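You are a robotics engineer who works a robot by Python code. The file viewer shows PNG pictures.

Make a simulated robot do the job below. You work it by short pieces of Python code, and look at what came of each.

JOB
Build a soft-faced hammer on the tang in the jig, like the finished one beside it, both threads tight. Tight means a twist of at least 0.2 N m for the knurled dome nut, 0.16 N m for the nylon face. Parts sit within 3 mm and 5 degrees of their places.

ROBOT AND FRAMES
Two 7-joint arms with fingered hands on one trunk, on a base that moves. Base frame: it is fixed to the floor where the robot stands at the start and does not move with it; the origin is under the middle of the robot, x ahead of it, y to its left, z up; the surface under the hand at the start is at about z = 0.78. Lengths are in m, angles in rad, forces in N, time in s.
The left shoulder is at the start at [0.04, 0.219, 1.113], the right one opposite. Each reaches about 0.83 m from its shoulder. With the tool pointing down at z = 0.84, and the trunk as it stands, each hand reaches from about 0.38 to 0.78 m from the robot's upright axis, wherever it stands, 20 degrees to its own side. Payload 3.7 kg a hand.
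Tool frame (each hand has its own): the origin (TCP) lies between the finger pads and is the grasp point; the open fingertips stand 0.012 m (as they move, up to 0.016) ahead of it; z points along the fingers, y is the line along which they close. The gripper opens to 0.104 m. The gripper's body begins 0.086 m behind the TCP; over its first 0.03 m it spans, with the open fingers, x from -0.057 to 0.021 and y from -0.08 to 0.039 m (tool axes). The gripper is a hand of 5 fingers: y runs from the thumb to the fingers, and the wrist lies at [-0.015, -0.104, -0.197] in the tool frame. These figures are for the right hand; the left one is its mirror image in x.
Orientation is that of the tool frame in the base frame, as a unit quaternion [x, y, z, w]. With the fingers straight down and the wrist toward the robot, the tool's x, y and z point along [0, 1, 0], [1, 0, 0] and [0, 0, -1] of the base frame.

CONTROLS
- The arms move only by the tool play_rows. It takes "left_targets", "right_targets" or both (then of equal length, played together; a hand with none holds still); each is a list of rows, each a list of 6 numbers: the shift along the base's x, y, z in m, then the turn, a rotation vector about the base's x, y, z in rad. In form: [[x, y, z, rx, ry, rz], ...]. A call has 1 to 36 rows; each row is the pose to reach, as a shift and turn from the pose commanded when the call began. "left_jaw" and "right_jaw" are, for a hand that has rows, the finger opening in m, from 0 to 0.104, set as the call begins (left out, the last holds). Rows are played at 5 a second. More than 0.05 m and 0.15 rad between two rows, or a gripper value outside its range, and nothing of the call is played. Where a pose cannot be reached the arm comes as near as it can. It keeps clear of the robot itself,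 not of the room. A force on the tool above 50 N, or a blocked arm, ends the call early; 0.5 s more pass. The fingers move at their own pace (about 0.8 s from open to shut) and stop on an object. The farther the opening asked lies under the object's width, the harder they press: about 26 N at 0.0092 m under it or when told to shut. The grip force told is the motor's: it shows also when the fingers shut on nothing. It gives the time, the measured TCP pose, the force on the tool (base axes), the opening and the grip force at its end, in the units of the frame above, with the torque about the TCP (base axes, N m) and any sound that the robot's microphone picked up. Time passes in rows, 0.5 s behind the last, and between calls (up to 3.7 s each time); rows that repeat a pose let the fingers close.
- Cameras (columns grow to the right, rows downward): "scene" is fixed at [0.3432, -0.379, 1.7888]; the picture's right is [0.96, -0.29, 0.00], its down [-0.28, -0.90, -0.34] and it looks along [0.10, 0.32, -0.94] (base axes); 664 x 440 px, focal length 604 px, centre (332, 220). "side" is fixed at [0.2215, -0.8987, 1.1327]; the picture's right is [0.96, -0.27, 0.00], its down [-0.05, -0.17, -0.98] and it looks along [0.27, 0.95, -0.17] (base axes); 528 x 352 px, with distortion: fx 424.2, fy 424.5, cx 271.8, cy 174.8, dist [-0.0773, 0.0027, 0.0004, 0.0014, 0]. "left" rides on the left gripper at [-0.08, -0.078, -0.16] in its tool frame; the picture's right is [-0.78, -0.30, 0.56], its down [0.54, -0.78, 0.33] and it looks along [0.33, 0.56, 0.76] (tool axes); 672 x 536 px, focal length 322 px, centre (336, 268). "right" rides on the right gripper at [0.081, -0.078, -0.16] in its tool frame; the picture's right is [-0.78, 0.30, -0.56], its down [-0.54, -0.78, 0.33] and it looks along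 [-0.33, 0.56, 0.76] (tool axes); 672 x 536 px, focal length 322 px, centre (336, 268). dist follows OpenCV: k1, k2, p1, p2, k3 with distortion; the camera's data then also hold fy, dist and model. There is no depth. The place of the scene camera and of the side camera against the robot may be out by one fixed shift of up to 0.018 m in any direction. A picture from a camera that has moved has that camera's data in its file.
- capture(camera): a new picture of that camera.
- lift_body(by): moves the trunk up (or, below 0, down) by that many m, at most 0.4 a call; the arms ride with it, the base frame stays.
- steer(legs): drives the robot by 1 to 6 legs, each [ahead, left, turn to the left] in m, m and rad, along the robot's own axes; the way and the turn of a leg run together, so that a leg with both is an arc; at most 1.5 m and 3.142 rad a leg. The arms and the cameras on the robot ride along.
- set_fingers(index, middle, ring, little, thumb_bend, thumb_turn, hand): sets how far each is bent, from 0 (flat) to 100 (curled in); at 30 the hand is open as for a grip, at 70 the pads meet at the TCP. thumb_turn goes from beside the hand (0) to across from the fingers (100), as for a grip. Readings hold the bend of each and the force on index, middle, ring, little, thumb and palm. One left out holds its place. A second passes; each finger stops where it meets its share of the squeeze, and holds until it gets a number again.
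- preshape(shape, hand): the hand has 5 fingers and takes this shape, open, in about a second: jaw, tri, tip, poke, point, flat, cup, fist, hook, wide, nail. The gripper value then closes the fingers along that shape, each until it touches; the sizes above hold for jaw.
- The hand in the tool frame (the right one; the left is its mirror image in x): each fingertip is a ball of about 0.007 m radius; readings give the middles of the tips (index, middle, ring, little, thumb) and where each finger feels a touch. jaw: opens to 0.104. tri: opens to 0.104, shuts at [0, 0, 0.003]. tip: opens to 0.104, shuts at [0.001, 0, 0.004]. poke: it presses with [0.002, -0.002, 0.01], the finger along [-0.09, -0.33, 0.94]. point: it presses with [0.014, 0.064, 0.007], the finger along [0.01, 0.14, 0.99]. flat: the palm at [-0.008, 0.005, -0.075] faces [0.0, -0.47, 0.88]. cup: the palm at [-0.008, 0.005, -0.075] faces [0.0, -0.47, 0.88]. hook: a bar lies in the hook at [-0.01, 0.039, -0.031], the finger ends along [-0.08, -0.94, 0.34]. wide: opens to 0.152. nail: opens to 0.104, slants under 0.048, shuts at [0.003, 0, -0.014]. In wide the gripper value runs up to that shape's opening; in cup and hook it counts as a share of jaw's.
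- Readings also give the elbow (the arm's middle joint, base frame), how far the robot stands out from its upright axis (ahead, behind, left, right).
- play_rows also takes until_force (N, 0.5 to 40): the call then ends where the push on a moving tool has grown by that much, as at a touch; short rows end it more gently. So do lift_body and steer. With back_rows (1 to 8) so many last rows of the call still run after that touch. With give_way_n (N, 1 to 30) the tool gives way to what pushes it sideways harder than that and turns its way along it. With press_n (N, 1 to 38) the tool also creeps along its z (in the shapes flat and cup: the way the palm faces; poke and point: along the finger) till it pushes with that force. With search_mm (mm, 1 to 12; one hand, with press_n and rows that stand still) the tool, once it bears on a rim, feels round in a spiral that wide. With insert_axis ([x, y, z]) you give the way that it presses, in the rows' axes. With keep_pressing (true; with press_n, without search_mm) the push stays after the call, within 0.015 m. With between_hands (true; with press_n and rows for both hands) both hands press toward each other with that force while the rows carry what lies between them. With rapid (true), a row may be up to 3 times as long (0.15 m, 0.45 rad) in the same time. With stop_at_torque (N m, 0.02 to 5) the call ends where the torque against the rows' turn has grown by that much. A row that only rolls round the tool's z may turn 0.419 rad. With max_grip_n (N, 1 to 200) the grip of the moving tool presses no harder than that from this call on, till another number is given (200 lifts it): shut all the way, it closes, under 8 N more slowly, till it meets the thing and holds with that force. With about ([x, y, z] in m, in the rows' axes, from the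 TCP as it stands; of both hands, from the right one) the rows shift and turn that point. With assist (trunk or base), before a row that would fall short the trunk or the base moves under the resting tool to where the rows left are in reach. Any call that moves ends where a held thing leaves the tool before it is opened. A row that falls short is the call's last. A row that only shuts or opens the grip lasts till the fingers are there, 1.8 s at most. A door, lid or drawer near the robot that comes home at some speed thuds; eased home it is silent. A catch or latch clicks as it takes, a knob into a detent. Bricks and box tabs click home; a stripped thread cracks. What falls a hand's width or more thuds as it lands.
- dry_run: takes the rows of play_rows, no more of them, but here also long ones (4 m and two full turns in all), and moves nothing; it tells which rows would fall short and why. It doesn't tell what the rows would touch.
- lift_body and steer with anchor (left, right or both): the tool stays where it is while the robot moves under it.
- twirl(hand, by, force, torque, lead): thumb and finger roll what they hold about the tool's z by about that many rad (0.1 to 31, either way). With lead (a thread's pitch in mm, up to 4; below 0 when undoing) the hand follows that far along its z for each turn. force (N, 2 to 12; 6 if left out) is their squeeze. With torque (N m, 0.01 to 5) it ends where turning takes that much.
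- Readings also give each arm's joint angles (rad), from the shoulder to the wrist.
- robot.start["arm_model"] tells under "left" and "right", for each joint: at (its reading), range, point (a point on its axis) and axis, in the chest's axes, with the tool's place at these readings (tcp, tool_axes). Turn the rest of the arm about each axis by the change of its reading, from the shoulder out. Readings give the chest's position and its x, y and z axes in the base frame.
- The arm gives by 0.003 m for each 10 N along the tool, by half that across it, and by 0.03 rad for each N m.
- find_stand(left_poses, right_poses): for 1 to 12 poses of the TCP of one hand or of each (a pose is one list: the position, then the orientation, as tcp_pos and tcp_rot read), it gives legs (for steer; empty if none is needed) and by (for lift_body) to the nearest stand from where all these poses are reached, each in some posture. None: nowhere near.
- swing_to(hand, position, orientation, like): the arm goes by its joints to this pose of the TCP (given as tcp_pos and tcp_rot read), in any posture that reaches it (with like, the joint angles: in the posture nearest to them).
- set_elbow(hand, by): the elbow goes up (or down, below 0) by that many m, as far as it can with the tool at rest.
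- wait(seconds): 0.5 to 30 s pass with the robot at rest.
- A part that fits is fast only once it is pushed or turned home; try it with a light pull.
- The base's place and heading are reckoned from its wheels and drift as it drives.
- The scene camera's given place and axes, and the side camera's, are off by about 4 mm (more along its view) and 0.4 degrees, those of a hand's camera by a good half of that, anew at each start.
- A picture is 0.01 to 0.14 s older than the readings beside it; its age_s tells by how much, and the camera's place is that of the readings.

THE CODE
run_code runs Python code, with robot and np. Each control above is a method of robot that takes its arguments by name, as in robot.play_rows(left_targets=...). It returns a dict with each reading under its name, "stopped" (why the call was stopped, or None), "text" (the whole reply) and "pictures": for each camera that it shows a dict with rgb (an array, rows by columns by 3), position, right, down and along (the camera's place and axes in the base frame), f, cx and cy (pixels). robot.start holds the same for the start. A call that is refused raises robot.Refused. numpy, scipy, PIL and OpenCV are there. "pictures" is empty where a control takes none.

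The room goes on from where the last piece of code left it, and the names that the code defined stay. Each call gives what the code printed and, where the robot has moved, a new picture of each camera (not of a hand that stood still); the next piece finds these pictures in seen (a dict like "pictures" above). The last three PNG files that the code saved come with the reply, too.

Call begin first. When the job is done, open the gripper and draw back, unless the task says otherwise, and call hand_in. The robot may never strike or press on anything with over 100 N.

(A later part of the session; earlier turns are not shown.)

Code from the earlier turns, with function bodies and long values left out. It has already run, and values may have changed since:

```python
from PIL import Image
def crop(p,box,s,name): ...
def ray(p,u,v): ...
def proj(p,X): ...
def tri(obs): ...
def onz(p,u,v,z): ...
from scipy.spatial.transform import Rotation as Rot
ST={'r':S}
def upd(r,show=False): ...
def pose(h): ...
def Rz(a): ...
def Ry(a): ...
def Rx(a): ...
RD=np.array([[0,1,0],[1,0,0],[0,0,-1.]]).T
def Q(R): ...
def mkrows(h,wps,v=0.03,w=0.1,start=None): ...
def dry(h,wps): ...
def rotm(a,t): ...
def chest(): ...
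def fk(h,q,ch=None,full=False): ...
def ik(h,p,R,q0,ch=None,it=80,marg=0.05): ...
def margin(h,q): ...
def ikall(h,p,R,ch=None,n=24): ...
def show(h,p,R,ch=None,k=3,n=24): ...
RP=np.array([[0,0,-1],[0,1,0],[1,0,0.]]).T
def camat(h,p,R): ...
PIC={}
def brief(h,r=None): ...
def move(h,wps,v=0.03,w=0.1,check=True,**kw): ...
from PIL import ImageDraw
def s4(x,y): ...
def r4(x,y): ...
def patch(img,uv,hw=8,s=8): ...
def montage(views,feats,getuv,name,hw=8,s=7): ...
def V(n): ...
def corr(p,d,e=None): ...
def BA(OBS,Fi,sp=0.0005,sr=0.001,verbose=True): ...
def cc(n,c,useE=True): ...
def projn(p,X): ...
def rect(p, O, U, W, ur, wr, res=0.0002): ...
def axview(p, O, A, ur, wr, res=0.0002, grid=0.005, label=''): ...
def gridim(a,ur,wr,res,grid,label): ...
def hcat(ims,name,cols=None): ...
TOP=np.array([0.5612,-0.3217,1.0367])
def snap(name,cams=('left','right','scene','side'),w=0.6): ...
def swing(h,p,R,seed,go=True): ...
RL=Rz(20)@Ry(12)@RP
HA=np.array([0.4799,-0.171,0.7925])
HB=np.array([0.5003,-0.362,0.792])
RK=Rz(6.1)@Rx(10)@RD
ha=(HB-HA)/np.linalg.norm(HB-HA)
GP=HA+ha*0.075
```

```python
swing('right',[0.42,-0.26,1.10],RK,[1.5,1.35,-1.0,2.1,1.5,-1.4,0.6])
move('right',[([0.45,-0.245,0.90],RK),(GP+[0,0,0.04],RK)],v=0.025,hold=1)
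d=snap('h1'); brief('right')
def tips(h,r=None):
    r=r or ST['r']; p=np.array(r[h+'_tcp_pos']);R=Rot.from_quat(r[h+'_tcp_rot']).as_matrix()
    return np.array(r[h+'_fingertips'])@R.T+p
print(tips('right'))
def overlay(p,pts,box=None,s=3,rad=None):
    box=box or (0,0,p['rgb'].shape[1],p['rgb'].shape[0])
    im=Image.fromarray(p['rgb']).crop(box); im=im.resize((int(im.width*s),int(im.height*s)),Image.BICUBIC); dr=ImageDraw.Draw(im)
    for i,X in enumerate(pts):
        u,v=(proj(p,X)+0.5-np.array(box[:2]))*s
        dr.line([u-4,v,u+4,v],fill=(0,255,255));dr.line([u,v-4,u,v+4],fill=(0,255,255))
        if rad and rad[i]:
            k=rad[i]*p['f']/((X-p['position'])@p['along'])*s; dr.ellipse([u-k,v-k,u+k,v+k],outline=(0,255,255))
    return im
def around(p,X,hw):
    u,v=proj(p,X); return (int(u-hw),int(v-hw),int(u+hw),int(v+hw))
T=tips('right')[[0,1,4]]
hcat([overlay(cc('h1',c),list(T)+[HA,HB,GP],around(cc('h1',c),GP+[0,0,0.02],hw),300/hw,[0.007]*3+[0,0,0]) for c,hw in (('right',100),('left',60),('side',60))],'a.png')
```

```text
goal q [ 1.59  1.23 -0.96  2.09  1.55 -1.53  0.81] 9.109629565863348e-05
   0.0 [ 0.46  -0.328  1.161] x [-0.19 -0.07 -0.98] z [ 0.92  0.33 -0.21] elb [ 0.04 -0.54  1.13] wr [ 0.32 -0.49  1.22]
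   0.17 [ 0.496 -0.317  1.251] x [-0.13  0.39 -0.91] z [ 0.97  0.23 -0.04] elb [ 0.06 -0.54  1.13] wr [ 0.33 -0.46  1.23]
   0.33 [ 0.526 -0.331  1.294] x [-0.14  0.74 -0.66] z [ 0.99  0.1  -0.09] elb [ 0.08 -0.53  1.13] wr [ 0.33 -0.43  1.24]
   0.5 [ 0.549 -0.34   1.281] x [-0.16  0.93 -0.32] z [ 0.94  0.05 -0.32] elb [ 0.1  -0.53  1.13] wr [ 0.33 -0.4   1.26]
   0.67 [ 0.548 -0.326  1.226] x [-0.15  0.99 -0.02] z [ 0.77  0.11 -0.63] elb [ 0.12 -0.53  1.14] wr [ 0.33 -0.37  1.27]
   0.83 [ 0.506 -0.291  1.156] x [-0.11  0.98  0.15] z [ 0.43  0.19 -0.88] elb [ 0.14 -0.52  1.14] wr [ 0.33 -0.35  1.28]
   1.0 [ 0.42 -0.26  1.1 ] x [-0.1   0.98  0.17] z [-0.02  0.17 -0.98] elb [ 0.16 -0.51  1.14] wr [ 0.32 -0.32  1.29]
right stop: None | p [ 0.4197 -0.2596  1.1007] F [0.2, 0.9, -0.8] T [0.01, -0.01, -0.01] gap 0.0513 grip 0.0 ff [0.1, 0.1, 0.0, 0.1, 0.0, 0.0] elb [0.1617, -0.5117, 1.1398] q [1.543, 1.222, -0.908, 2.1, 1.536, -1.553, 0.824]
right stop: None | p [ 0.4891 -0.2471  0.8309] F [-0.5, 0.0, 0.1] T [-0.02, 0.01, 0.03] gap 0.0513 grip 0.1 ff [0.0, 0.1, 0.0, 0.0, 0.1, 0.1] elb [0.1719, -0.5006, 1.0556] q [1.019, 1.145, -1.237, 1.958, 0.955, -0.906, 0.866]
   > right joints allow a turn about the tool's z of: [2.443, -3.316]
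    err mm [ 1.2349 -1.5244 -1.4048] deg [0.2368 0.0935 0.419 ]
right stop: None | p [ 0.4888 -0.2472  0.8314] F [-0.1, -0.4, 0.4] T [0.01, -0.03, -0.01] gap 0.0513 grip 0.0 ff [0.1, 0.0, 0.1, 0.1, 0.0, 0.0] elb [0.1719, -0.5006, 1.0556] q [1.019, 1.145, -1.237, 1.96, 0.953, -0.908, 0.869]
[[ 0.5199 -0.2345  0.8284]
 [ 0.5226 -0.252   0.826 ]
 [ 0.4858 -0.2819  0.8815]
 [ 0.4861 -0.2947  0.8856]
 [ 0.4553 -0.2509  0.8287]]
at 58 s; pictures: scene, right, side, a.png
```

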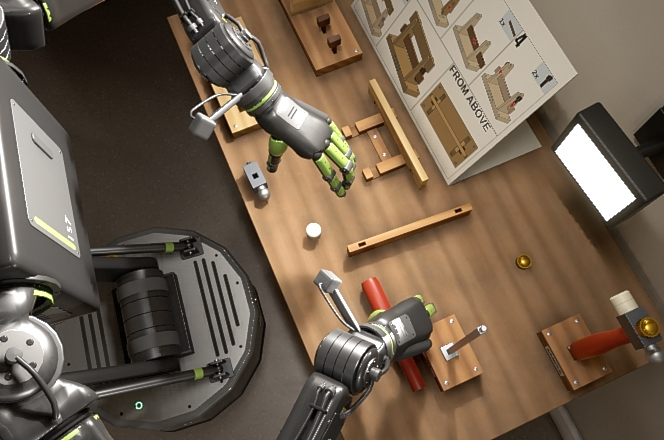

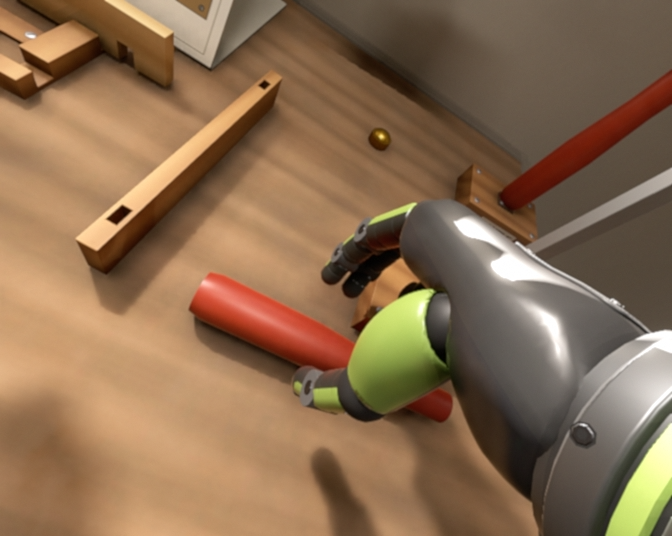

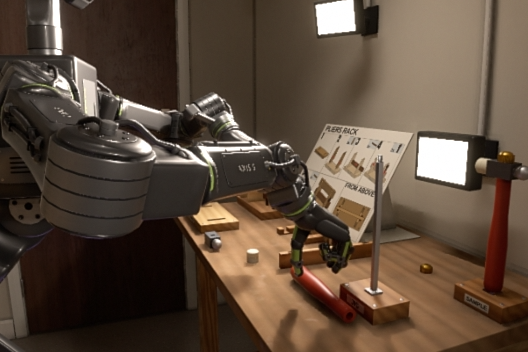

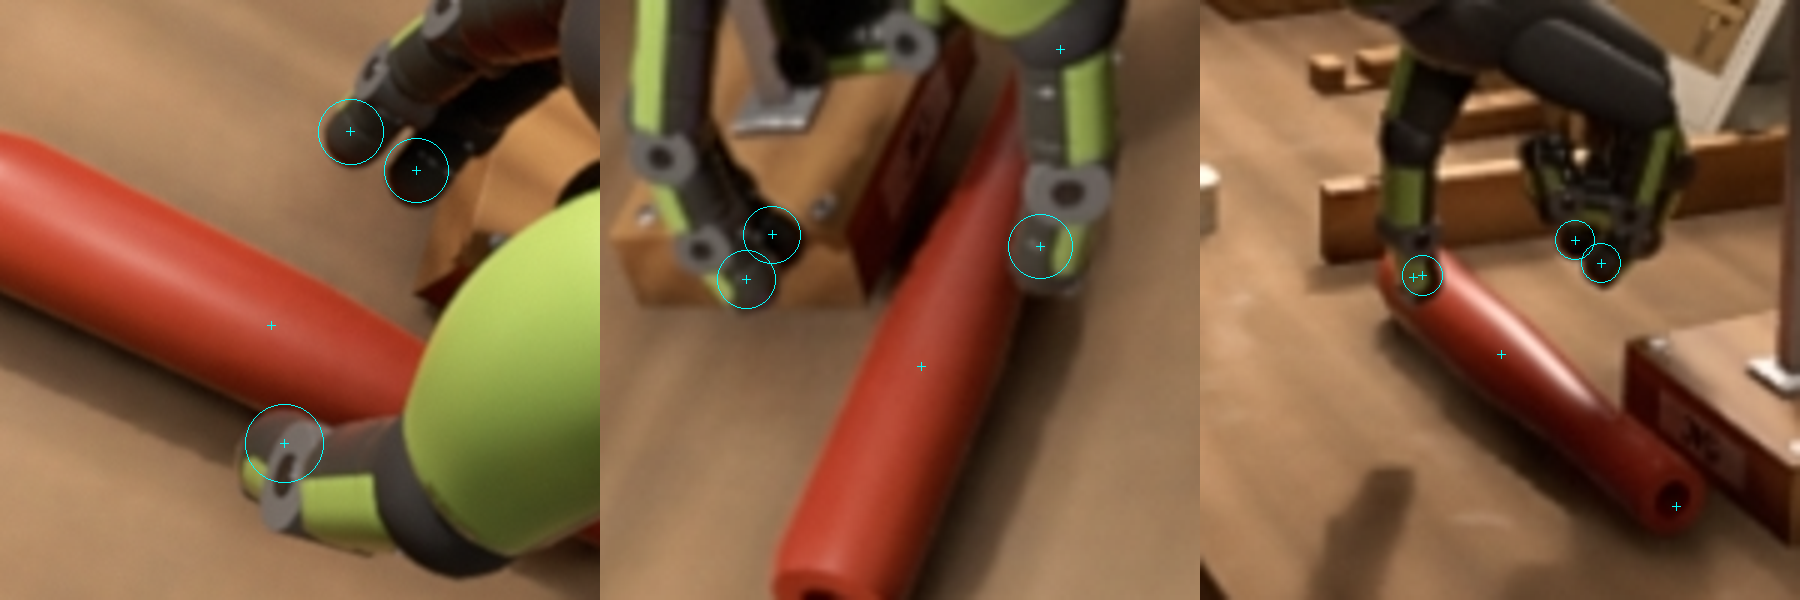

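```python
move('right',[(GP+[0,0.001,0.0025],RK)],v=0.005,hold=1,until_force=4)
print(tips('right'))
if ST['r']['stopped'] is None:
    r=upd(robot.play_rows(right_targets=[[0]*6]*6,right_jaw=0.0,max_grip_n=20)); brief('right')
    print(r['text'])
d=snap('h2'); T=tips('right')[[0,1,4]]
hcat([overlay(cc('h2',c),list(T)+[HA,HB,GP],around(cc('h2',c),GP+[0,0,0.01],hw),300/hw,[0.007]*3+[0,0,0]) for c,hw in (('right',100),('left',60),('side',60))],'a.png')
```

```text
right stop: None | p [ 0.4874 -0.2435  0.7952] F [0.3, 1.1, -1.0] T [0.01, 0.01, 0.02] gap 0.0513 grip 0.0 ff [0.1, 0.0, 0.0, 0.1, 0.0, 0.1] elb [0.171, -0.4938, 1.0381] q [0.949, 1.11, -1.257, 1.929, 0.852, -0.862, 0.918]
   > right joints allow a turn about the tool's z of: [2.443, -3.316]
    err mm [-0.4651  1.0756  0.3952] deg [-0.3509  0.3685 -0.2871]
[[ 0.5186 -0.2312  0.7919]
 [ 0.5211 -0.2487  0.7896]
 [ 0.4843 -0.2777  0.8456]
 [ 0.4844 -0.2905  0.8498]
 [ 0.4538 -0.2469  0.7927]]
right stop: None | p [ 0.4873 -0.2433  0.7953] F [1.1, 0.3, -0.6] T [0.02, 0.03, 0.0] gap 0.0207 grip 20.4 ff [11.1, 9.1, 0.0, 0.0, 20.1, 0.0] elb [0.171, -0.4938, 1.0381] q [0.948, 1.11, -1.257, 1.929, 0.852, -0.862, 0.92]
   > right joints allow a turn about the tool's z of: [2.443, -3.316]
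clock: 62.8
left_tcp_pos: [0.4204, -0.0207, 0.9307]
left_tcp_rot: [0.899, 0.418, -0.055, 0.119]
left_contact_force: [0.7, -0.2, 0.5]
left_mean force: [-0.02, -0.07, 0.06]
left_ft_torque: [0.0, 0.02, -0.05]
left_finger_gap: 0.1038
left_grip_force: 0.1
left_shape: jaw
left_bend: [30.0, 30.0, 30.0, 30.0, 30.0, 97.0]
left_finger forces: [0.0, 0.1, 0.1, 0.0, 0.1, 0.0]
left_fingertips: [[-0.0062, 0.0591, 0.0028], [0.0108, 0.0587, 0.004], [0.0277, 0.0604, -0.0007], [0.0438, 0.0566, -0.0189], [0.0004, -0.0593, 0.0017]]
left_joint angles: [1.21, 0.621, -1.251, 2.14, 0.925, -1.094, 0.873]
left_elbow: [0.2945, 0.3881, 1.0366]
right_tcp_pos: [0.4873, -0.2433, 0.7953]
right_tcp_rot: [0.668, 0.739, 0.056, -0.065]
right_contact_force: [1.1, 0.3, -0.6]
right_mean force: [0.16, -0.06, 0.0]
right_ft_torque: [0.02, 0.03, 0.0]
right_finger_gap: 0.0207
right_grip_force: 20.4
right_shape: tri
right_bend: [61.0, 62.0, 100.0, 100.0, 60.0, 100.0]
right_finger forces: [11.1, 9.1, 0.0, 0.0, 20.1, 0.0]
right_fingertips: [[0.0082, 0.017, 0.0035], [-0.0095, 0.0182, 0.0036], [-0.0246, -0.0047, -0.0642], [-0.0367, -0.0064, -0.0702], [0.0004, -0.0205, 0.0028]]
right_touch: [[0.0088, 0.0134, 0.0036], [-0.0096, 0.0136, 0.0023], -, -, [0.0001, -0.0155, 0.0029]]
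right_joint angles: [0.948, 1.11, -1.257, 1.929, 0.852, -0.862, 0.92]
right_elbow: [0.171, -0.4938, 1.0381]
right joints allow a turn about the tool's z of: [2.443, -3.316]
trunk travel left (down, up): [-0.363, 0.109]
robot x, y, heading: [-0.0008, 0.0002, 0.002]
stands out: [0.545, 0.368, 0.457, 0.568]
chest position: [0.0024, -0.0005, 1.1236]
chest axes: [[1.0, 0.0, -0.0018], [0.0, 1.0, 0.0009], [0.0018, -0.0009, 1.0]]
at 63 s; pictures: scene, right, side, a.png
```

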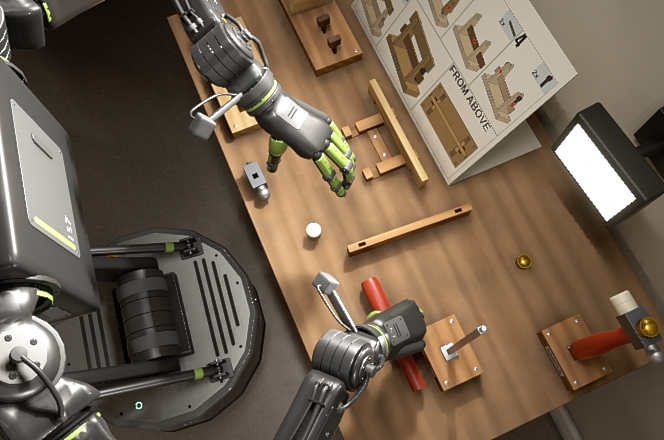

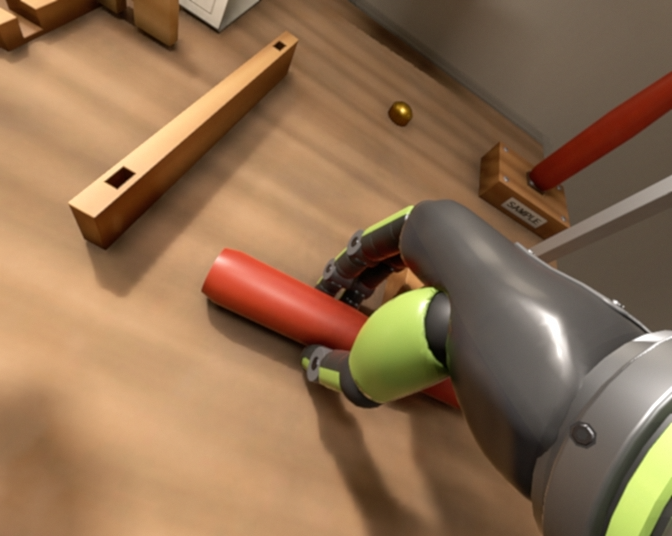

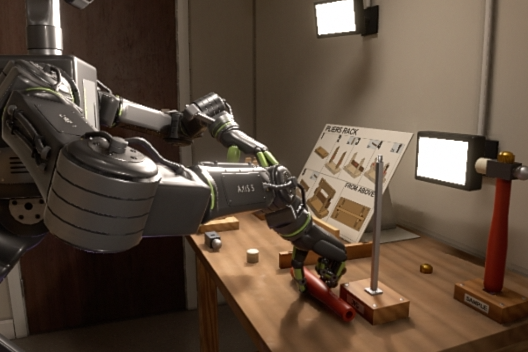

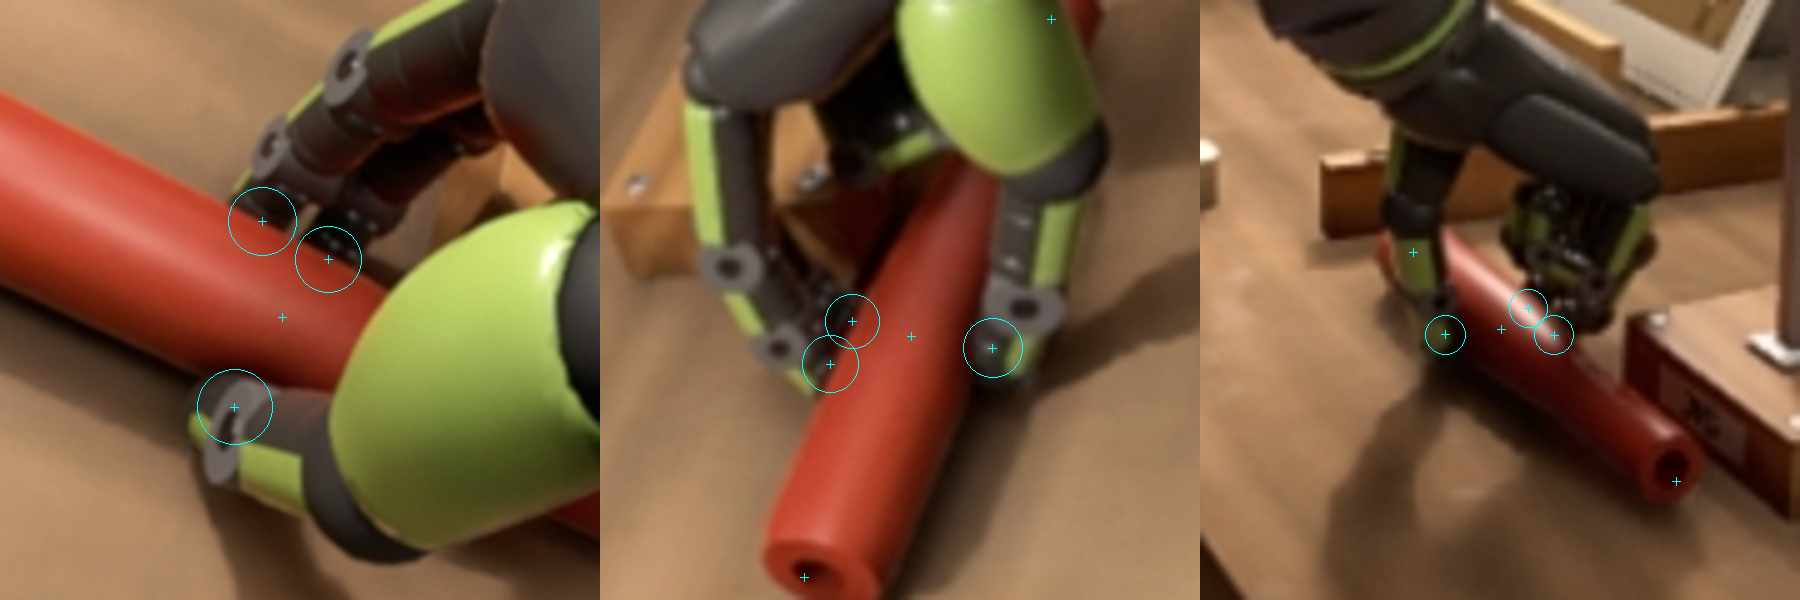

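```python
p,R=pose('right')
move('right',[(p+[-0.003,0,0.04],RK)],v=0.008,hold=1)
d=snap('h3'); print(ST['r']['right_mean force'],ST['r']['right_fingertips'],ST['r']['right_touch'])
hcat([Image.fromarray(PIC[n]['right']['rgb']).crop((180,220,480,430)).resize((750,525),Image.BICUBIC) for n in ('h2','h3')],'a.png')
```

```text
right stop: None | p [ 0.4843 -0.2427  0.8333] F [0.8, -0.1, -1.0] T [0.0, 0.0, -0.01] gap 0.0207 grip 20.2 ff [10.7, 8.9, 0.0, 0.0, 20.0, 0.0] elb [0.1674, -0.5011, 1.0511] q [1.011, 1.143, -1.218, 1.99, 0.939, -0.941, 0.887]
   > right joints allow a turn about the tool's z of: [2.269, -3.316]
    err mm [ 0.   0.6 -1.9] deg [-0.3392  0.1507  0.3437]
[0.11, 0.22, -0.65] [[0.0082, 0.017, 0.0035], [-0.0095, 0.0182, 0.0036], [-0.0246, -0.0047, -0.0642], [-0.0367, -0.0064, -0.0702], [0.0004, -0.0205, 0.0028]] [[0.0091, 0.0139, 0.004], [-0.0089, 0.0139, 0.0032], None, None, [-0.0004, -0.0158, 0.0022]]
at 66 s; pictures: scene, right, side, a.png
```

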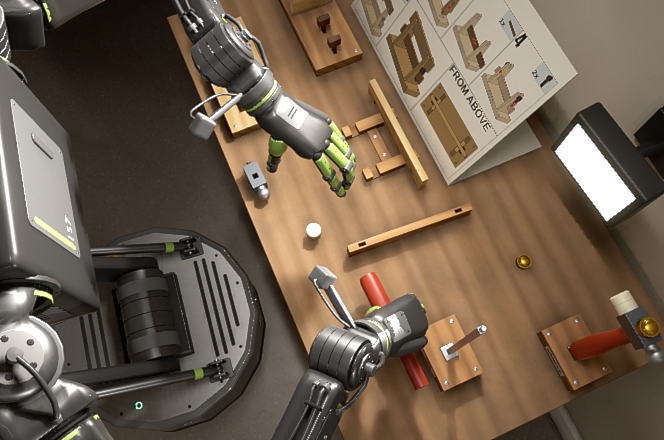

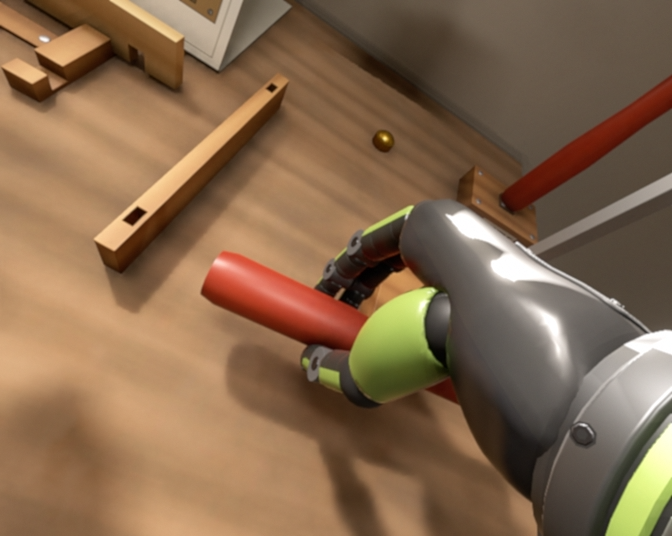

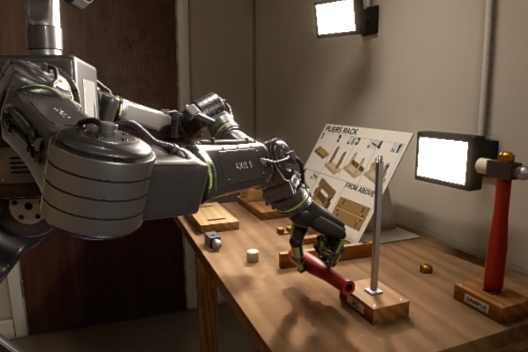

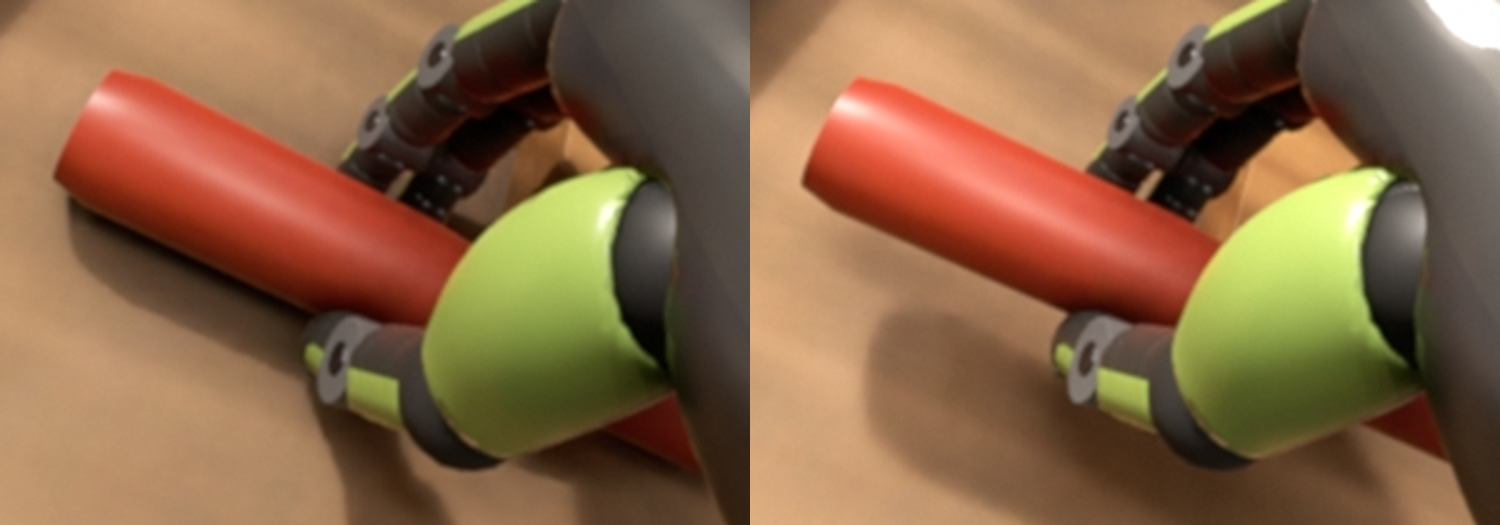

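```python
move('right',[([0.45,-0.245,0.90],RK),([0.42,-0.26,1.10],RK)],v=0.025,hold=1)
RL=Rz(20)@Ry(10)@RP
swing('right',[0.48,-0.34,1.17],RL,[1.4,1.6,-1.1,1.83,-0.39,0.88,0.66])
d=snap('h4')
```

```text
right stop: None | p [ 0.4177 -0.2608  1.1001] F [-0.6, -0.5, -1.3] T [0.01, -0.03, -0.02] gap 0.0205 grip 20.0 ff [10.5, 8.6, 0.0, 0.1, 19.6, 0.0] elb [0.1614, -0.5114, 1.1346] q [1.491, 1.223, -0.864, 2.105, 1.532, -1.553, 0.812]
   > right joints allow a turn about the tool's z of: [2.618, -3.142]
    err mm [-2.3 -0.8  0.1] deg [0.2293 0.1002 0.3338]
goal q [ 1.39  1.59 -1.11  1.77 -0.36  0.91  0.58] 7.079625040346617e-05
   0.0 [ 0.418 -0.259  1.102] x [-0.11  0.98  0.18] z [-0.02  0.18 -0.98] elb [ 0.16 -0.51  1.14] wr [ 0.32 -0.32  1.29]
   0.17 [ 0.508 -0.29   1.157] x [-0.12  0.98  0.16] z [ 0.42  0.2  -0.88] elb [ 0.15 -0.52  1.13] wr [ 0.33 -0.35  1.28]
   0.33 [ 0.555 -0.328  1.227] x [-0.15  0.99 -0.01] z [ 0.76  0.11 -0.64] elb [ 0.13 -0.52  1.13] wr [ 0.34 -0.38  1.27]
   0.5 [ 0.561 -0.348  1.283] x [-0.15  0.94 -0.31] z [ 0.94  0.04 -0.33] elb [ 0.11 -0.53  1.13] wr [ 0.35 -0.41  1.26]
   0.67 [ 0.542 -0.342  1.298] x [-0.12  0.75 -0.65] z [ 0.99  0.08 -0.09] elb [ 0.09 -0.53  1.14] wr [ 0.35 -0.44  1.25]
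   0.83 [ 0.515 -0.329  1.257] x [-0.1   0.39 -0.91] z [ 0.98  0.21 -0.02] elb [ 0.07 -0.54  1.14] wr [ 0.34 -0.47  1.23]
   1.0 [ 0.48 -0.34  1.17] x [-0.16 -0.06 -0.98] z [ 0.93  0.34 -0.17] elb [ 0.06 -0.54  1.14] wr [ 0.34 -0.5   1.22]
Traceback (most recent call last):
  File "code25", line 4, in <module>
    swing('right',[0.48,-0.34,1.17],RL,[1.4,1.6,-1.1,1.83,-0.39,0.88,0.66])
    ~~~~~^^^^^^^^^^^^^^^^^^^^^^^^^^^^^^^^^^^^^^^^^^^^^^^^^^^^^^^^^^^^^^^^^^
  File "code19", line 14, in swing
    upd(robot.swing_to(hand=h,position=[float(x) for x in p],orientation=Q(R),like=q1.tolist())); brief(h)
        ~~~~~~~~~~~~~~^^^^^^^^^^^^^^^^^^^^^^^^^^^^^^^^^^^^^^^^^^^^^^^^^^^^^^^^^^^^^^^^^^^^^^^^^
Refused: it found no way there; nothing moved
at 69 s; pictures: scene, right, side
```

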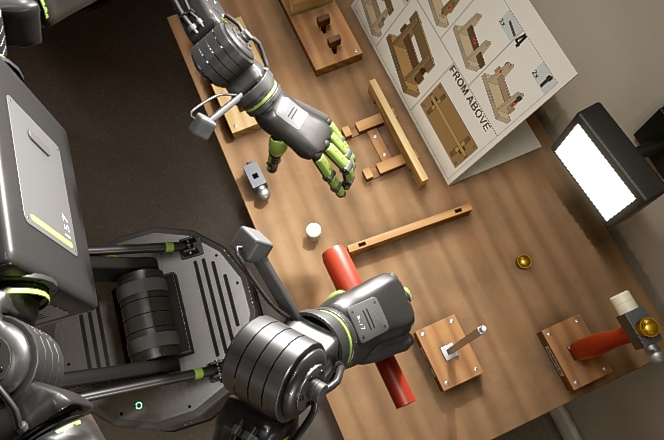

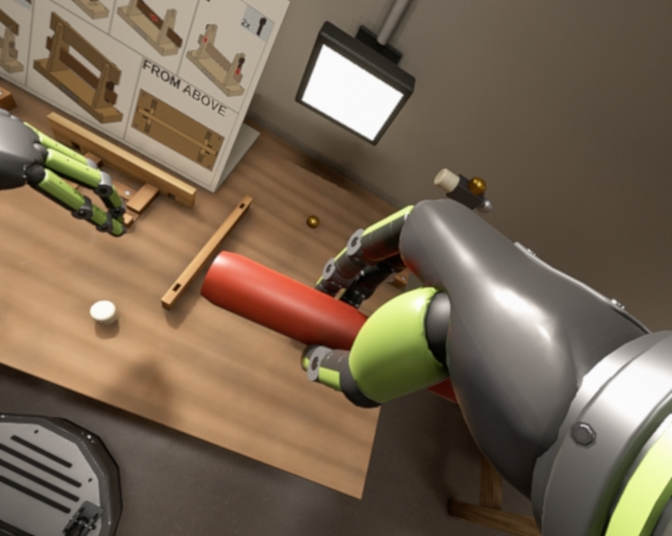

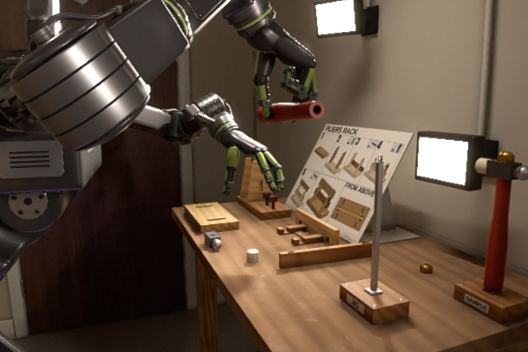

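```python
q0=np.array(ST['r']['right_joint angles']); qg=np.array([1.39,1.59,-1.11,1.77,-0.36,0.91,0.58])
qm=q0+(qg-q0)*0.4; pm,Rm=fk('right',qm)
swing('right',pm,Rm,qm)
swing('right',[0.48,-0.34,1.17],RL,qg)
d=snap('h4')
```

```text
goal q [ 1.45  1.37 -0.96  1.97  0.78 -0.57  0.72] 4.1801626573564994e-17
   0.0 [ 0.418 -0.259  1.102] x [-0.11  0.98  0.18] z [-0.02  0.18 -0.98] elb [ 0.16 -0.51  1.14] wr [ 0.32 -0.32  1.29]
   0.17 [ 0.458 -0.268  1.121] x [-0.1   0.98  0.19] z [ 0.16  0.2  -0.97] elb [ 0.16 -0.51  1.13] wr [ 0.33 -0.33  1.29]
   0.33 [ 0.493 -0.282  1.144] x [-0.11  0.98  0.18] z [ 0.34  0.2  -0.92] elb [ 0.15 -0.52  1.13] wr [ 0.33 -0.34  1.29]
   0.5 [ 0.521 -0.298  1.171] x [-0.13  0.98  0.14] z [ 0.5   0.18 -0.84] elb [ 0.14 -0.52  1.13] wr [ 0.33 -0.35  1.28]
   0.67 [ 0.542 -0.314  1.199] x [-0.14  0.99  0.07] z [ 0.65  0.15 -0.75] elb [ 0.14 -0.52  1.13] wr [ 0.34 -0.36  1.28]
   0.83 [ 0.555 -0.328  1.227] x [-0.15  0.99 -0.01] z [ 0.77  0.11 -0.63] elb [ 0.13 -0.52  1.13] wr [ 0.34 -0.38  1.27]
   1.0 [ 0.561 -0.339  1.253] x [-0.16  0.98 -0.12] z [ 0.86  0.07 -0.51] elb [ 0.12 -0.53  1.13] wr [ 0.34 -0.39  1.27]
right stop: None | p [ 0.561  -0.3386  1.2529] F [-0.4, 0.3, -0.9] T [-0.01, -0.01, 0.0] gap 0.02 grip 20.0 ff [11.5, 8.1, 0.1, 0.0, 20.5, 0.0] elb [0.1269, -0.5254, 1.1258] q [1.276, 1.339, -0.761, 1.981, 0.782, -0.609, 0.672]
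goal q [ 1.38  1.59 -1.12  1.77 -0.35  0.9   0.56] 2.8894742994022005e-05
   0.0 [ 0.56  -0.337  1.255] x [-0.16  0.98 -0.12] z [ 0.86  0.07 -0.51] elb [ 0.13 -0.52  1.13] wr [ 0.34 -0.38  1.27]
   0.17 [ 0.561 -0.346  1.287] x [-0.14  0.94 -0.32] z [ 0.95  0.03 -0.32] elb [ 0.12 -0.53  1.13] wr [ 0.35 -0.4   1.26]
   0.33 [ 0.552 -0.345  1.303] x [-0.12  0.84 -0.52] z [ 0.99  0.04 -0.16] elb [ 0.1  -0.53  1.13] wr [ 0.35 -0.42  1.25]
   0.5 [ 0.539 -0.337  1.3  ] x [-0.09  0.69 -0.72] z [ 1.    0.09 -0.04] elb [ 0.09 -0.53  1.14] wr [ 0.35 -0.44  1.25]
   0.67 [ 0.523 -0.329  1.275] x [-0.09  0.47 -0.88] z [ 0.98  0.17 -0.  ] elb [ 0.08 -0.53  1.14] wr [ 0.35 -0.46  1.24]
   0.83 [ 0.504 -0.328  1.229] x [-0.11  0.22 -0.97] z [ 0.96  0.27 -0.05] elb [ 0.07 -0.54  1.14] wr [ 0.34 -0.48  1.23]
   1.0 [ 0.48 -0.34  1.17] x [-0.16 -0.06 -0.98] z [ 0.93  0.34 -0.17] elb [ 0.05 -0.54  1.14] wr [ 0.34 -0.5   1.22]
Traceback (most recent call last):
  File "code26", line 5, in <module>
    swing('right',[0.48,-0.34,1.17],RL,qg)
    ~~~~~^^^^^^^^^^^^^^^^^^^^^^^^^^^^^^^^^
  File "code19", line 14, in swing
    upd(robot.swing_to(hand=h,position=[float(x) for x in p],orientation=Q(R),like=q1.tolist())); brief(h)
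        ~~~~~~~~~~~~~~^^^^^^^^^^^^^^^^^^^^^^^^^^^^^^^^^^^^^^^^^^^^^^^^^^^^^^^^^^^^^^^^^^^^^^^^^
Refused: it found no way there; nothing moved
at 71 s; pictures: scene, right, side
```

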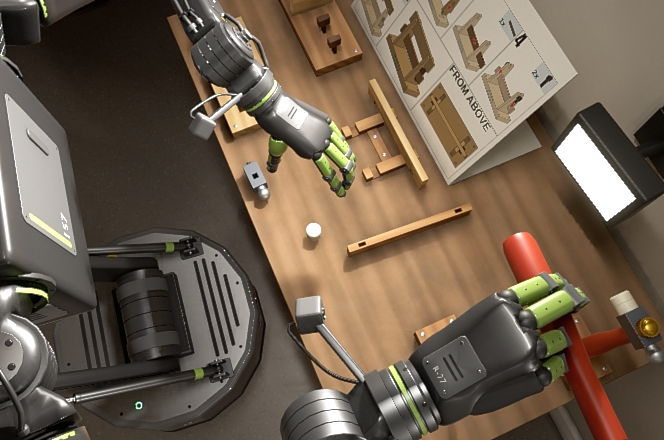

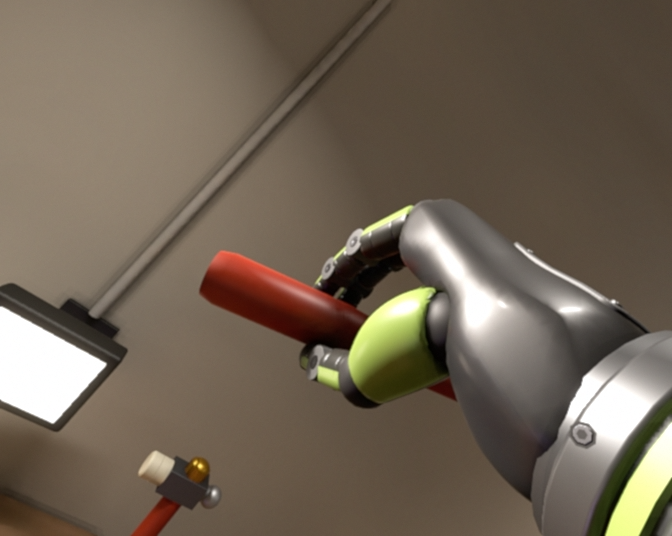

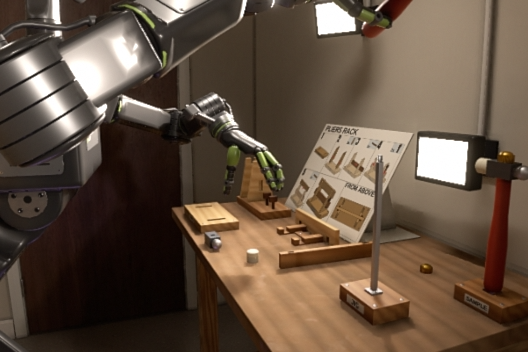

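```python
q0=np.array(ST['r']['right_joint angles'])
wp=[fk('right',q0+(qg-q0)*t) for t in np.linspace(0,1,19)[1:]]
rows=mkrows('right',wp,0.04,0.14); print(len(rows))
print(robot.dry_run(right_targets=rows)['text'])
print(ST['r']['right_fingertips'],ST['r']['right_touch'])
```

```text
18
every row is in reach
right fingertips at the last pose, as now bent (base frame): [[0.475, -0.322, 1.162], [0.478, -0.321, 1.18], [0.425, -0.365, 1.209], [0.422, -0.366, 1.222], [0.488, -0.357, 1.171]]
[[0.0106, 0.0184, 0.0035], [-0.0084, 0.0181, 0.004], [-0.0246, -0.0047, -0.0642], [-0.0367, -0.0064, -0.0702], [0.0011, -0.0205, 0.0037]] [[0.0076, 0.0143, 0.0039], [-0.0075, 0.0144, 0.0019], None, None, [0.0013, -0.0157, 0.0025]]
at 71 s; pictures: scene, side
```

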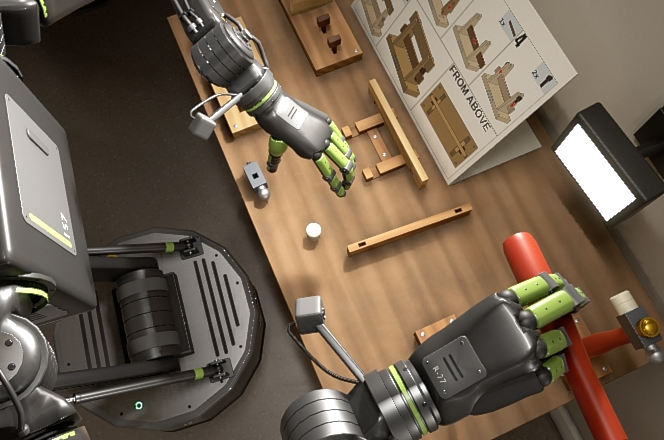

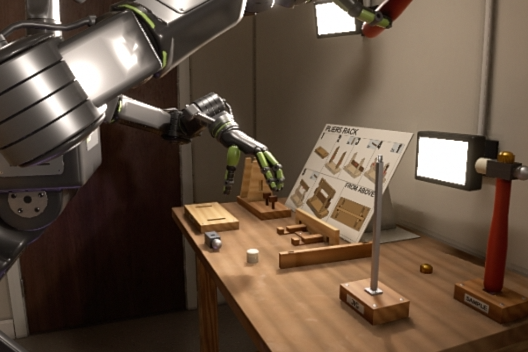

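```python
move('right',wp,v=0.04,w=0.14,hold=1)
print(ST['r']['right_fingertips'],ST['r']['right_touch'])
print(dry('right',[([0.561,-0.322,1.14],RL),([0.561,-0.322,1.0],RL),([0.561,-0.322,0.88],RL),([0.50,-0.345,0.89],RL)]))
d=snap('h4')
```

```text
right stop: None | p [ 0.4786 -0.3411  1.1703] F [-0.5, -0.4, -0.2] T [-0.05, 0.04, -0.05] gap 0.02 grip 19.8 ff [11.7, 7.8, 0.1, 0.0, 19.9, 0.0] elb [0.0518, -0.5393, 1.1427] q [1.637, 1.59, -1.353, 1.777, -0.377, 0.909, 0.588]
   > right joints allow a turn about the tool's z of: [2.443, -3.142]
    err mm [ 0.0878 -1.8069 -2.7471] deg [-0.3984 -0.0789 -0.103 ]
[[0.0089, 0.0178, 0.0038], [-0.0073, 0.0165, 0.0038], [-0.0246, -0.0047, -0.0642], [-0.0367, -0.0064, -0.0702], [0.0011, -0.0205, 0.0037]] [[0.0086, 0.0147, 0.0037], [-0.0072, 0.0143, 0.0022], None, None, [0.0011, -0.0165, 0.0027]]
every row is in reach
right fingertips at the last pose, as now bent (base frame): [[0.496, -0.326, 0.883], [0.499, -0.326, 0.9], [0.446, -0.369, 0.928], [0.444, -0.371, 0.941], [0.51, -0.361, 0.891]]
at 76 s; pictures: scene, right, side
```

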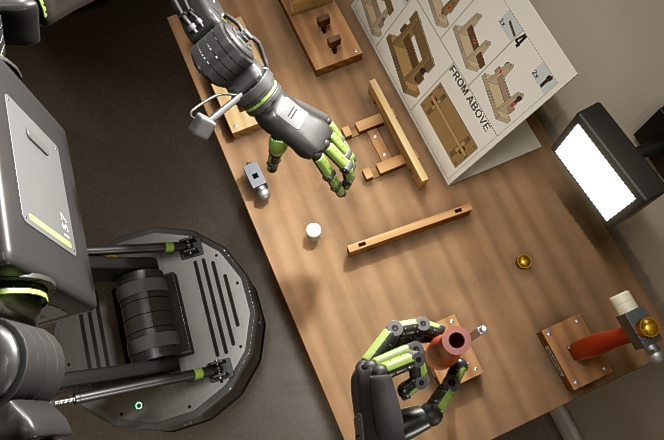

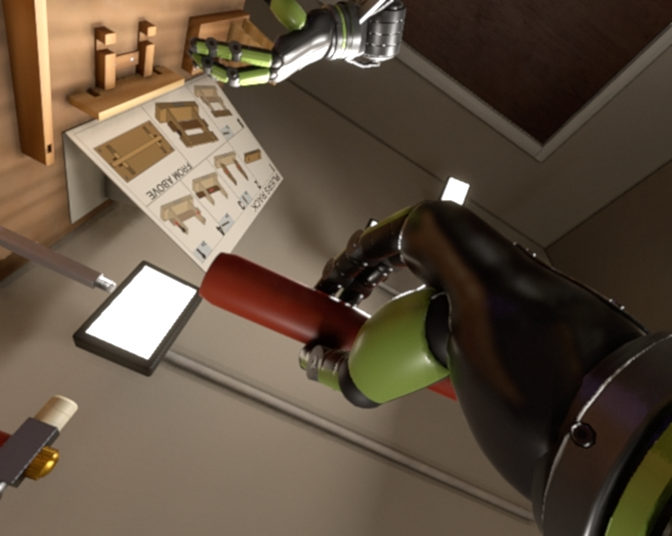

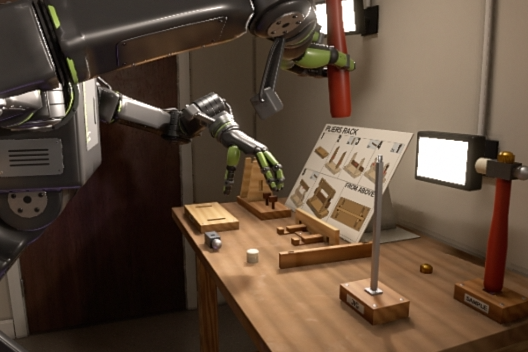

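```python
for p,R in [([0.50,-0.18,0.98],Rx(-40)@Rz(-70)@RD),([0.50,-0.18,0.97],Rz(10)@Rx(-50)@Rz(-60)@RD),([0.52,-0.18,0.97],Rz(20)@Rx(-60)@Rz(-45)@RD)]:
    c=camat('left',p,R); print(c['position'],[proj(c,[0.561,-0.322,z]).round() for z in (0.81,0.9,1.0,1.04,1.12,1.24)], 'wrist',np.array(p)+R@[0.015,-0.104,-0.197])
    print(dry('left',[(p,R)]))
```

```text
[ 0.3979 -0.0425  1.0733] [array([398., 371.]), array([368., 312.]), array([329., 234.]), array([311., 198.]), array([270., 117.]), array([194., -35.])] wrist [0.4785 0.0254 1.0648]
every row is in reach
left fingertips at the last pose, as now bent (base frame): [[0.517, -0.225, 1.014], [0.533, -0.222, 1.01], [0.55, -0.216, 1.01], [0.563, -0.198, 1.019], [0.483, -0.139, 0.942]]
[ 0.3689 -0.0612  1.0521] [array([416., 386.]), array([400., 316.]), array([379., 226.]), array([370., 186.]), array([349.,  99.]), array([313., -58.])] wrist [0.4245 0.0236 1.0219]
every row is in reach
left fingertips at the last pose, as now bent (base frame): [[0.533, -0.212, 1.009], [0.547, -0.205, 1.002], [0.561, -0.195, 0.999], [0.568, -0.172, 1.003], [0.469, -0.154, 0.929]]
[ 0.368  -0.0891  1.0517] [array([437., 430.]), array([445., 351.]), array([456., 249.]), array([461., 203.]), array([472., 101.]), array([492., -85.])] wrist [ 0.3881 -0.0017  0.9956]
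every row is in reach
left fingertips at the last pose, as now bent (base frame): [[0.566, -0.191, 1.007], [0.576, -0.182, 0.997], [0.585, -0.169, 0.989], [0.585, -0.145, 0.988], [0.477, -0.176, 0.932]]
at 76 s; pictures: scene, side
```

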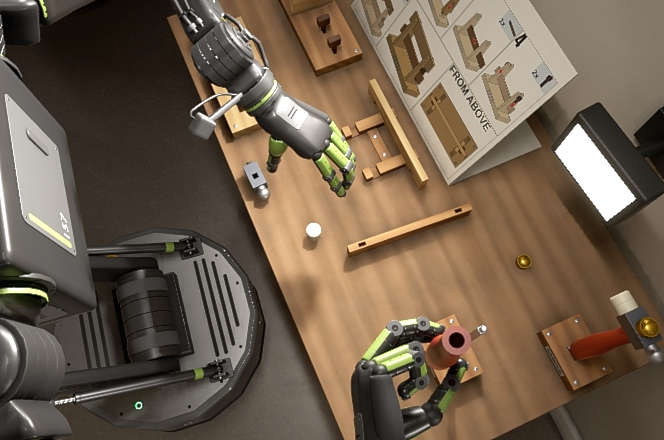

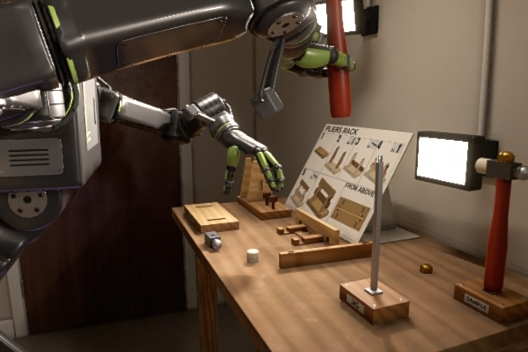

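```python
pV,RV=np.array([0.52,-0.17,1.04]),Rz(20)@Rx(-72)@Rz(-45)@RD
c=camat('left',pV,RV); print(c['position'],[proj(c,[0.561,-0.322,z]).round() for z in (0.81,0.9,1.0,1.04,1.12,1.24)])
move('left',[(pV,RV)],hold=1)
move('right',[([0.561,-0.322,1.135],RL)],v=0.02,hold=1)
d=snap('h5')
hcat([axview(cc('h5',c),TOP,[0,0,1],(-0.03,0.03),(-0.03,0.22),0.00025,label=c) for c in ('right','left','side')],'a.png')
```

```text
[ 0.3632 -0.066   1.0913] [array([413., 536.]), array([429., 452.]), array([447., 354.]), array([455., 314.]), array([471., 229.]), array([496.,  95.])]
left stop: None | p [ 0.5227 -0.1706  1.0403] F [-0.7, 0.6, 0.7] T [-0.01, -0.02, -0.03] gap 0.1038 grip 0.0 ff [0.0, 0.0, 0.0, 0.0, 0.0, 0.0] elb [0.2405, 0.223, 0.8886] q [0.637, 0.066, -0.819, 1.745, 0.002, -0.419, 1.248]
   > left joints allow a turn about the tool's z of: [5.411, -0.524]
    err mm [ 2.7 -0.6  0.3] deg [-0.2239 -0.0241 -0.2162]
right stop: None | p [ 0.5614 -0.3207  1.1356] F [0.2, -0.5, -0.2] T [-0.01, -0.01, -0.01] gap 0.0204 grip 20.1 ff [11.4, 8.1, 0.0, 0.0, 19.9, 0.0] elb [0.1299, -0.5234, 1.1389] q [1.545, 1.347, -1.375, 1.564, -0.358, 0.846, 0.464]
   > right joints allow a turn about the tool's z of: [2.618, -2.967]
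    err mm [0.4 1.3 0.6] deg [-0.0192 -0.0318  0.2776]
at 81 s; pictures: scene, right, left, side, a.png
```

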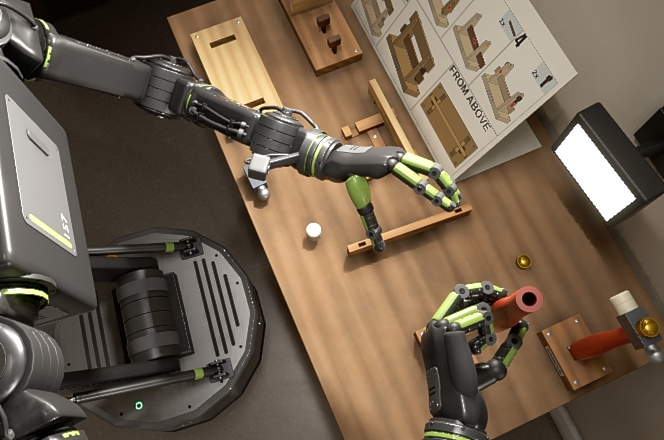

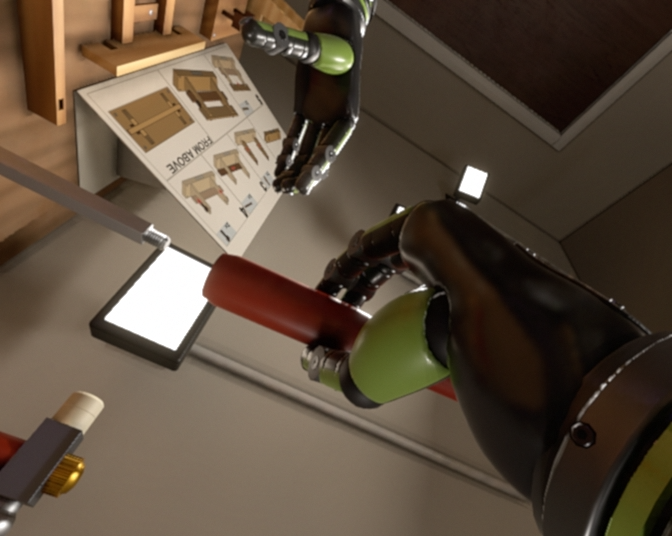

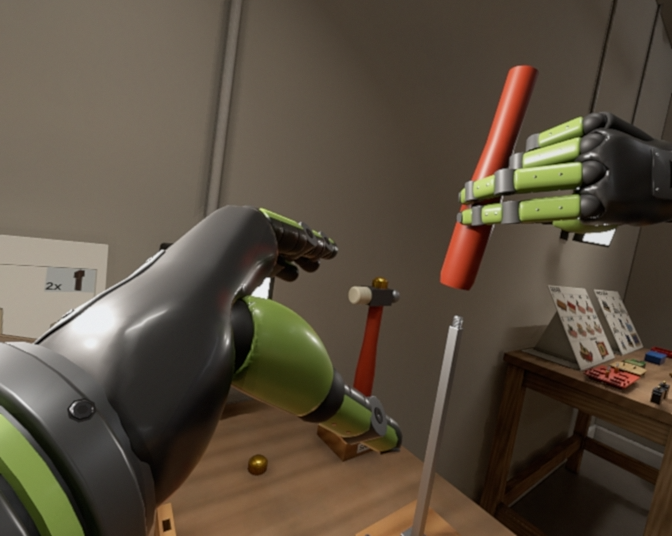

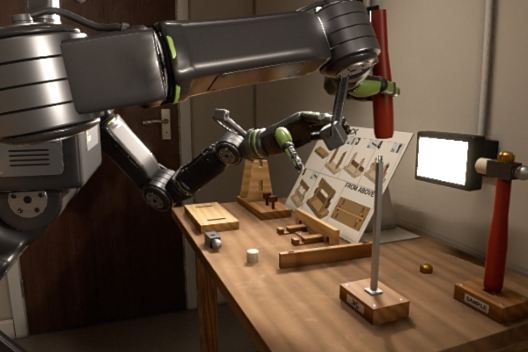

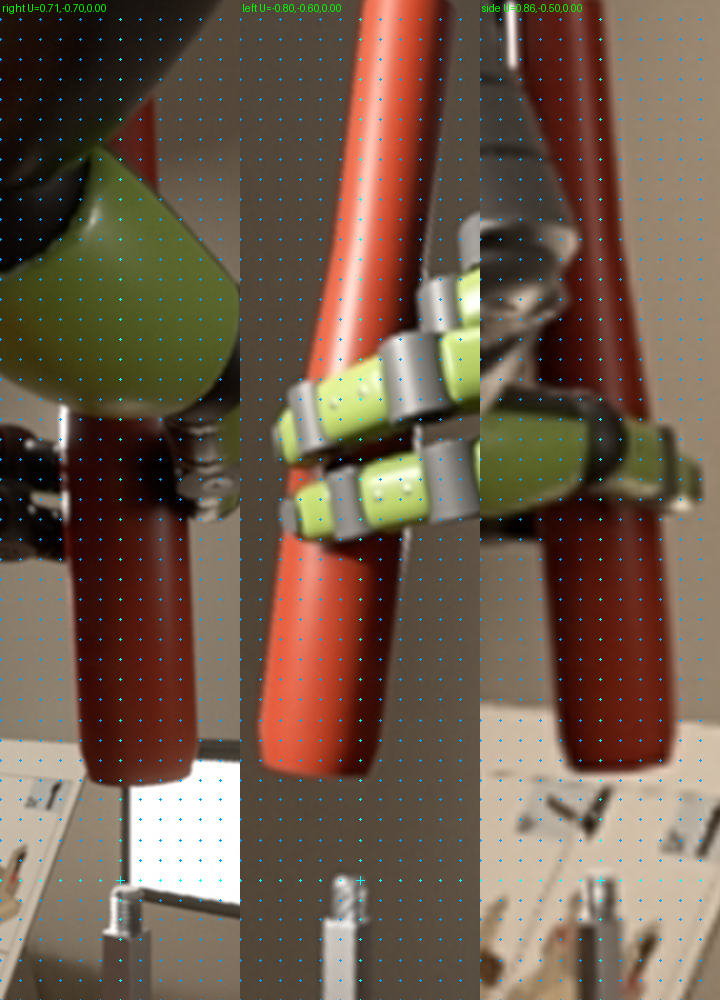

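```python
def align(h,pt,ax,pt_t,ax_t):
    p,R=pose(h); ax=np.array(ax,float)/np.linalg.norm(ax); ax_t=np.array(ax_t,float)/np.linalg.norm(ax_t)
    v=np.cross(ax,ax_t); s=np.linalg.norm(v); dR=Rot.from_rotvec(v/max(s,1e-12)*np.arcsin(s)).as_matrix()
    return np.array(pt_t)+dR@(p-np.array(pt)),dR@R
pn,Rn=align('right',TOP+[0.0075,0.003,0.026],[-0.1176,-0.041,1],TOP+[0,0,0.009],[0,0,1]); print(pn,Rn)
move('right',[(pn,Rn)],v=0.005,w=0.03,hold=1)
d=snap('h6')
hcat([axview(cc('h6',c),TOP,[0,0,1],(-0.03,0.03),(-0.03,0.21),0.00025,label=c) for c in ('right','left','side')],'a.png')
hcat([axview(cc('h6',c),TOP,[0,0,1],(-0.02,0.02),(-0.03,0.035),0.0001,label=c) for c in ('right','left','side')],'b.png')
pc=cc('h6','right')['position']
hcat([axview(cc('h6',c),pc,[0,0,1],(-0.05,0.05),(-0.05,0.05),0.00025,grid=0.01,label=c) for c in ('side',)],'c.png')
```

```text
[ 0.5627 -0.3206  1.1188] [[-0.276  -0.3465  0.8965]
 [-0.1001  0.9381  0.3317]
 [-0.9559  0.0018 -0.2936]]
right stop: None | p [ 0.5621 -0.3217  1.1204] F [-0.5, -0.3, 0.0] T [0.01, -0.02, 0.03] gap 0.0207 grip 20.2 ff [11.4, 8.5, 0.0, 0.0, 20.3, 0.0] elb [0.1364, -0.5219, 1.1405] q [1.588, 1.319, -1.408, 1.529, -0.459, 0.906, 0.614]
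   > right joints allow a turn about the tool's z of: [2.443, -3.142]
    err mm [-0.648  -1.0802  1.5639] deg [ 0.3174 -0.1008 -0.07  ]
at 83 s; pictures: scene, right, side, a.png, b.png, c.png
```

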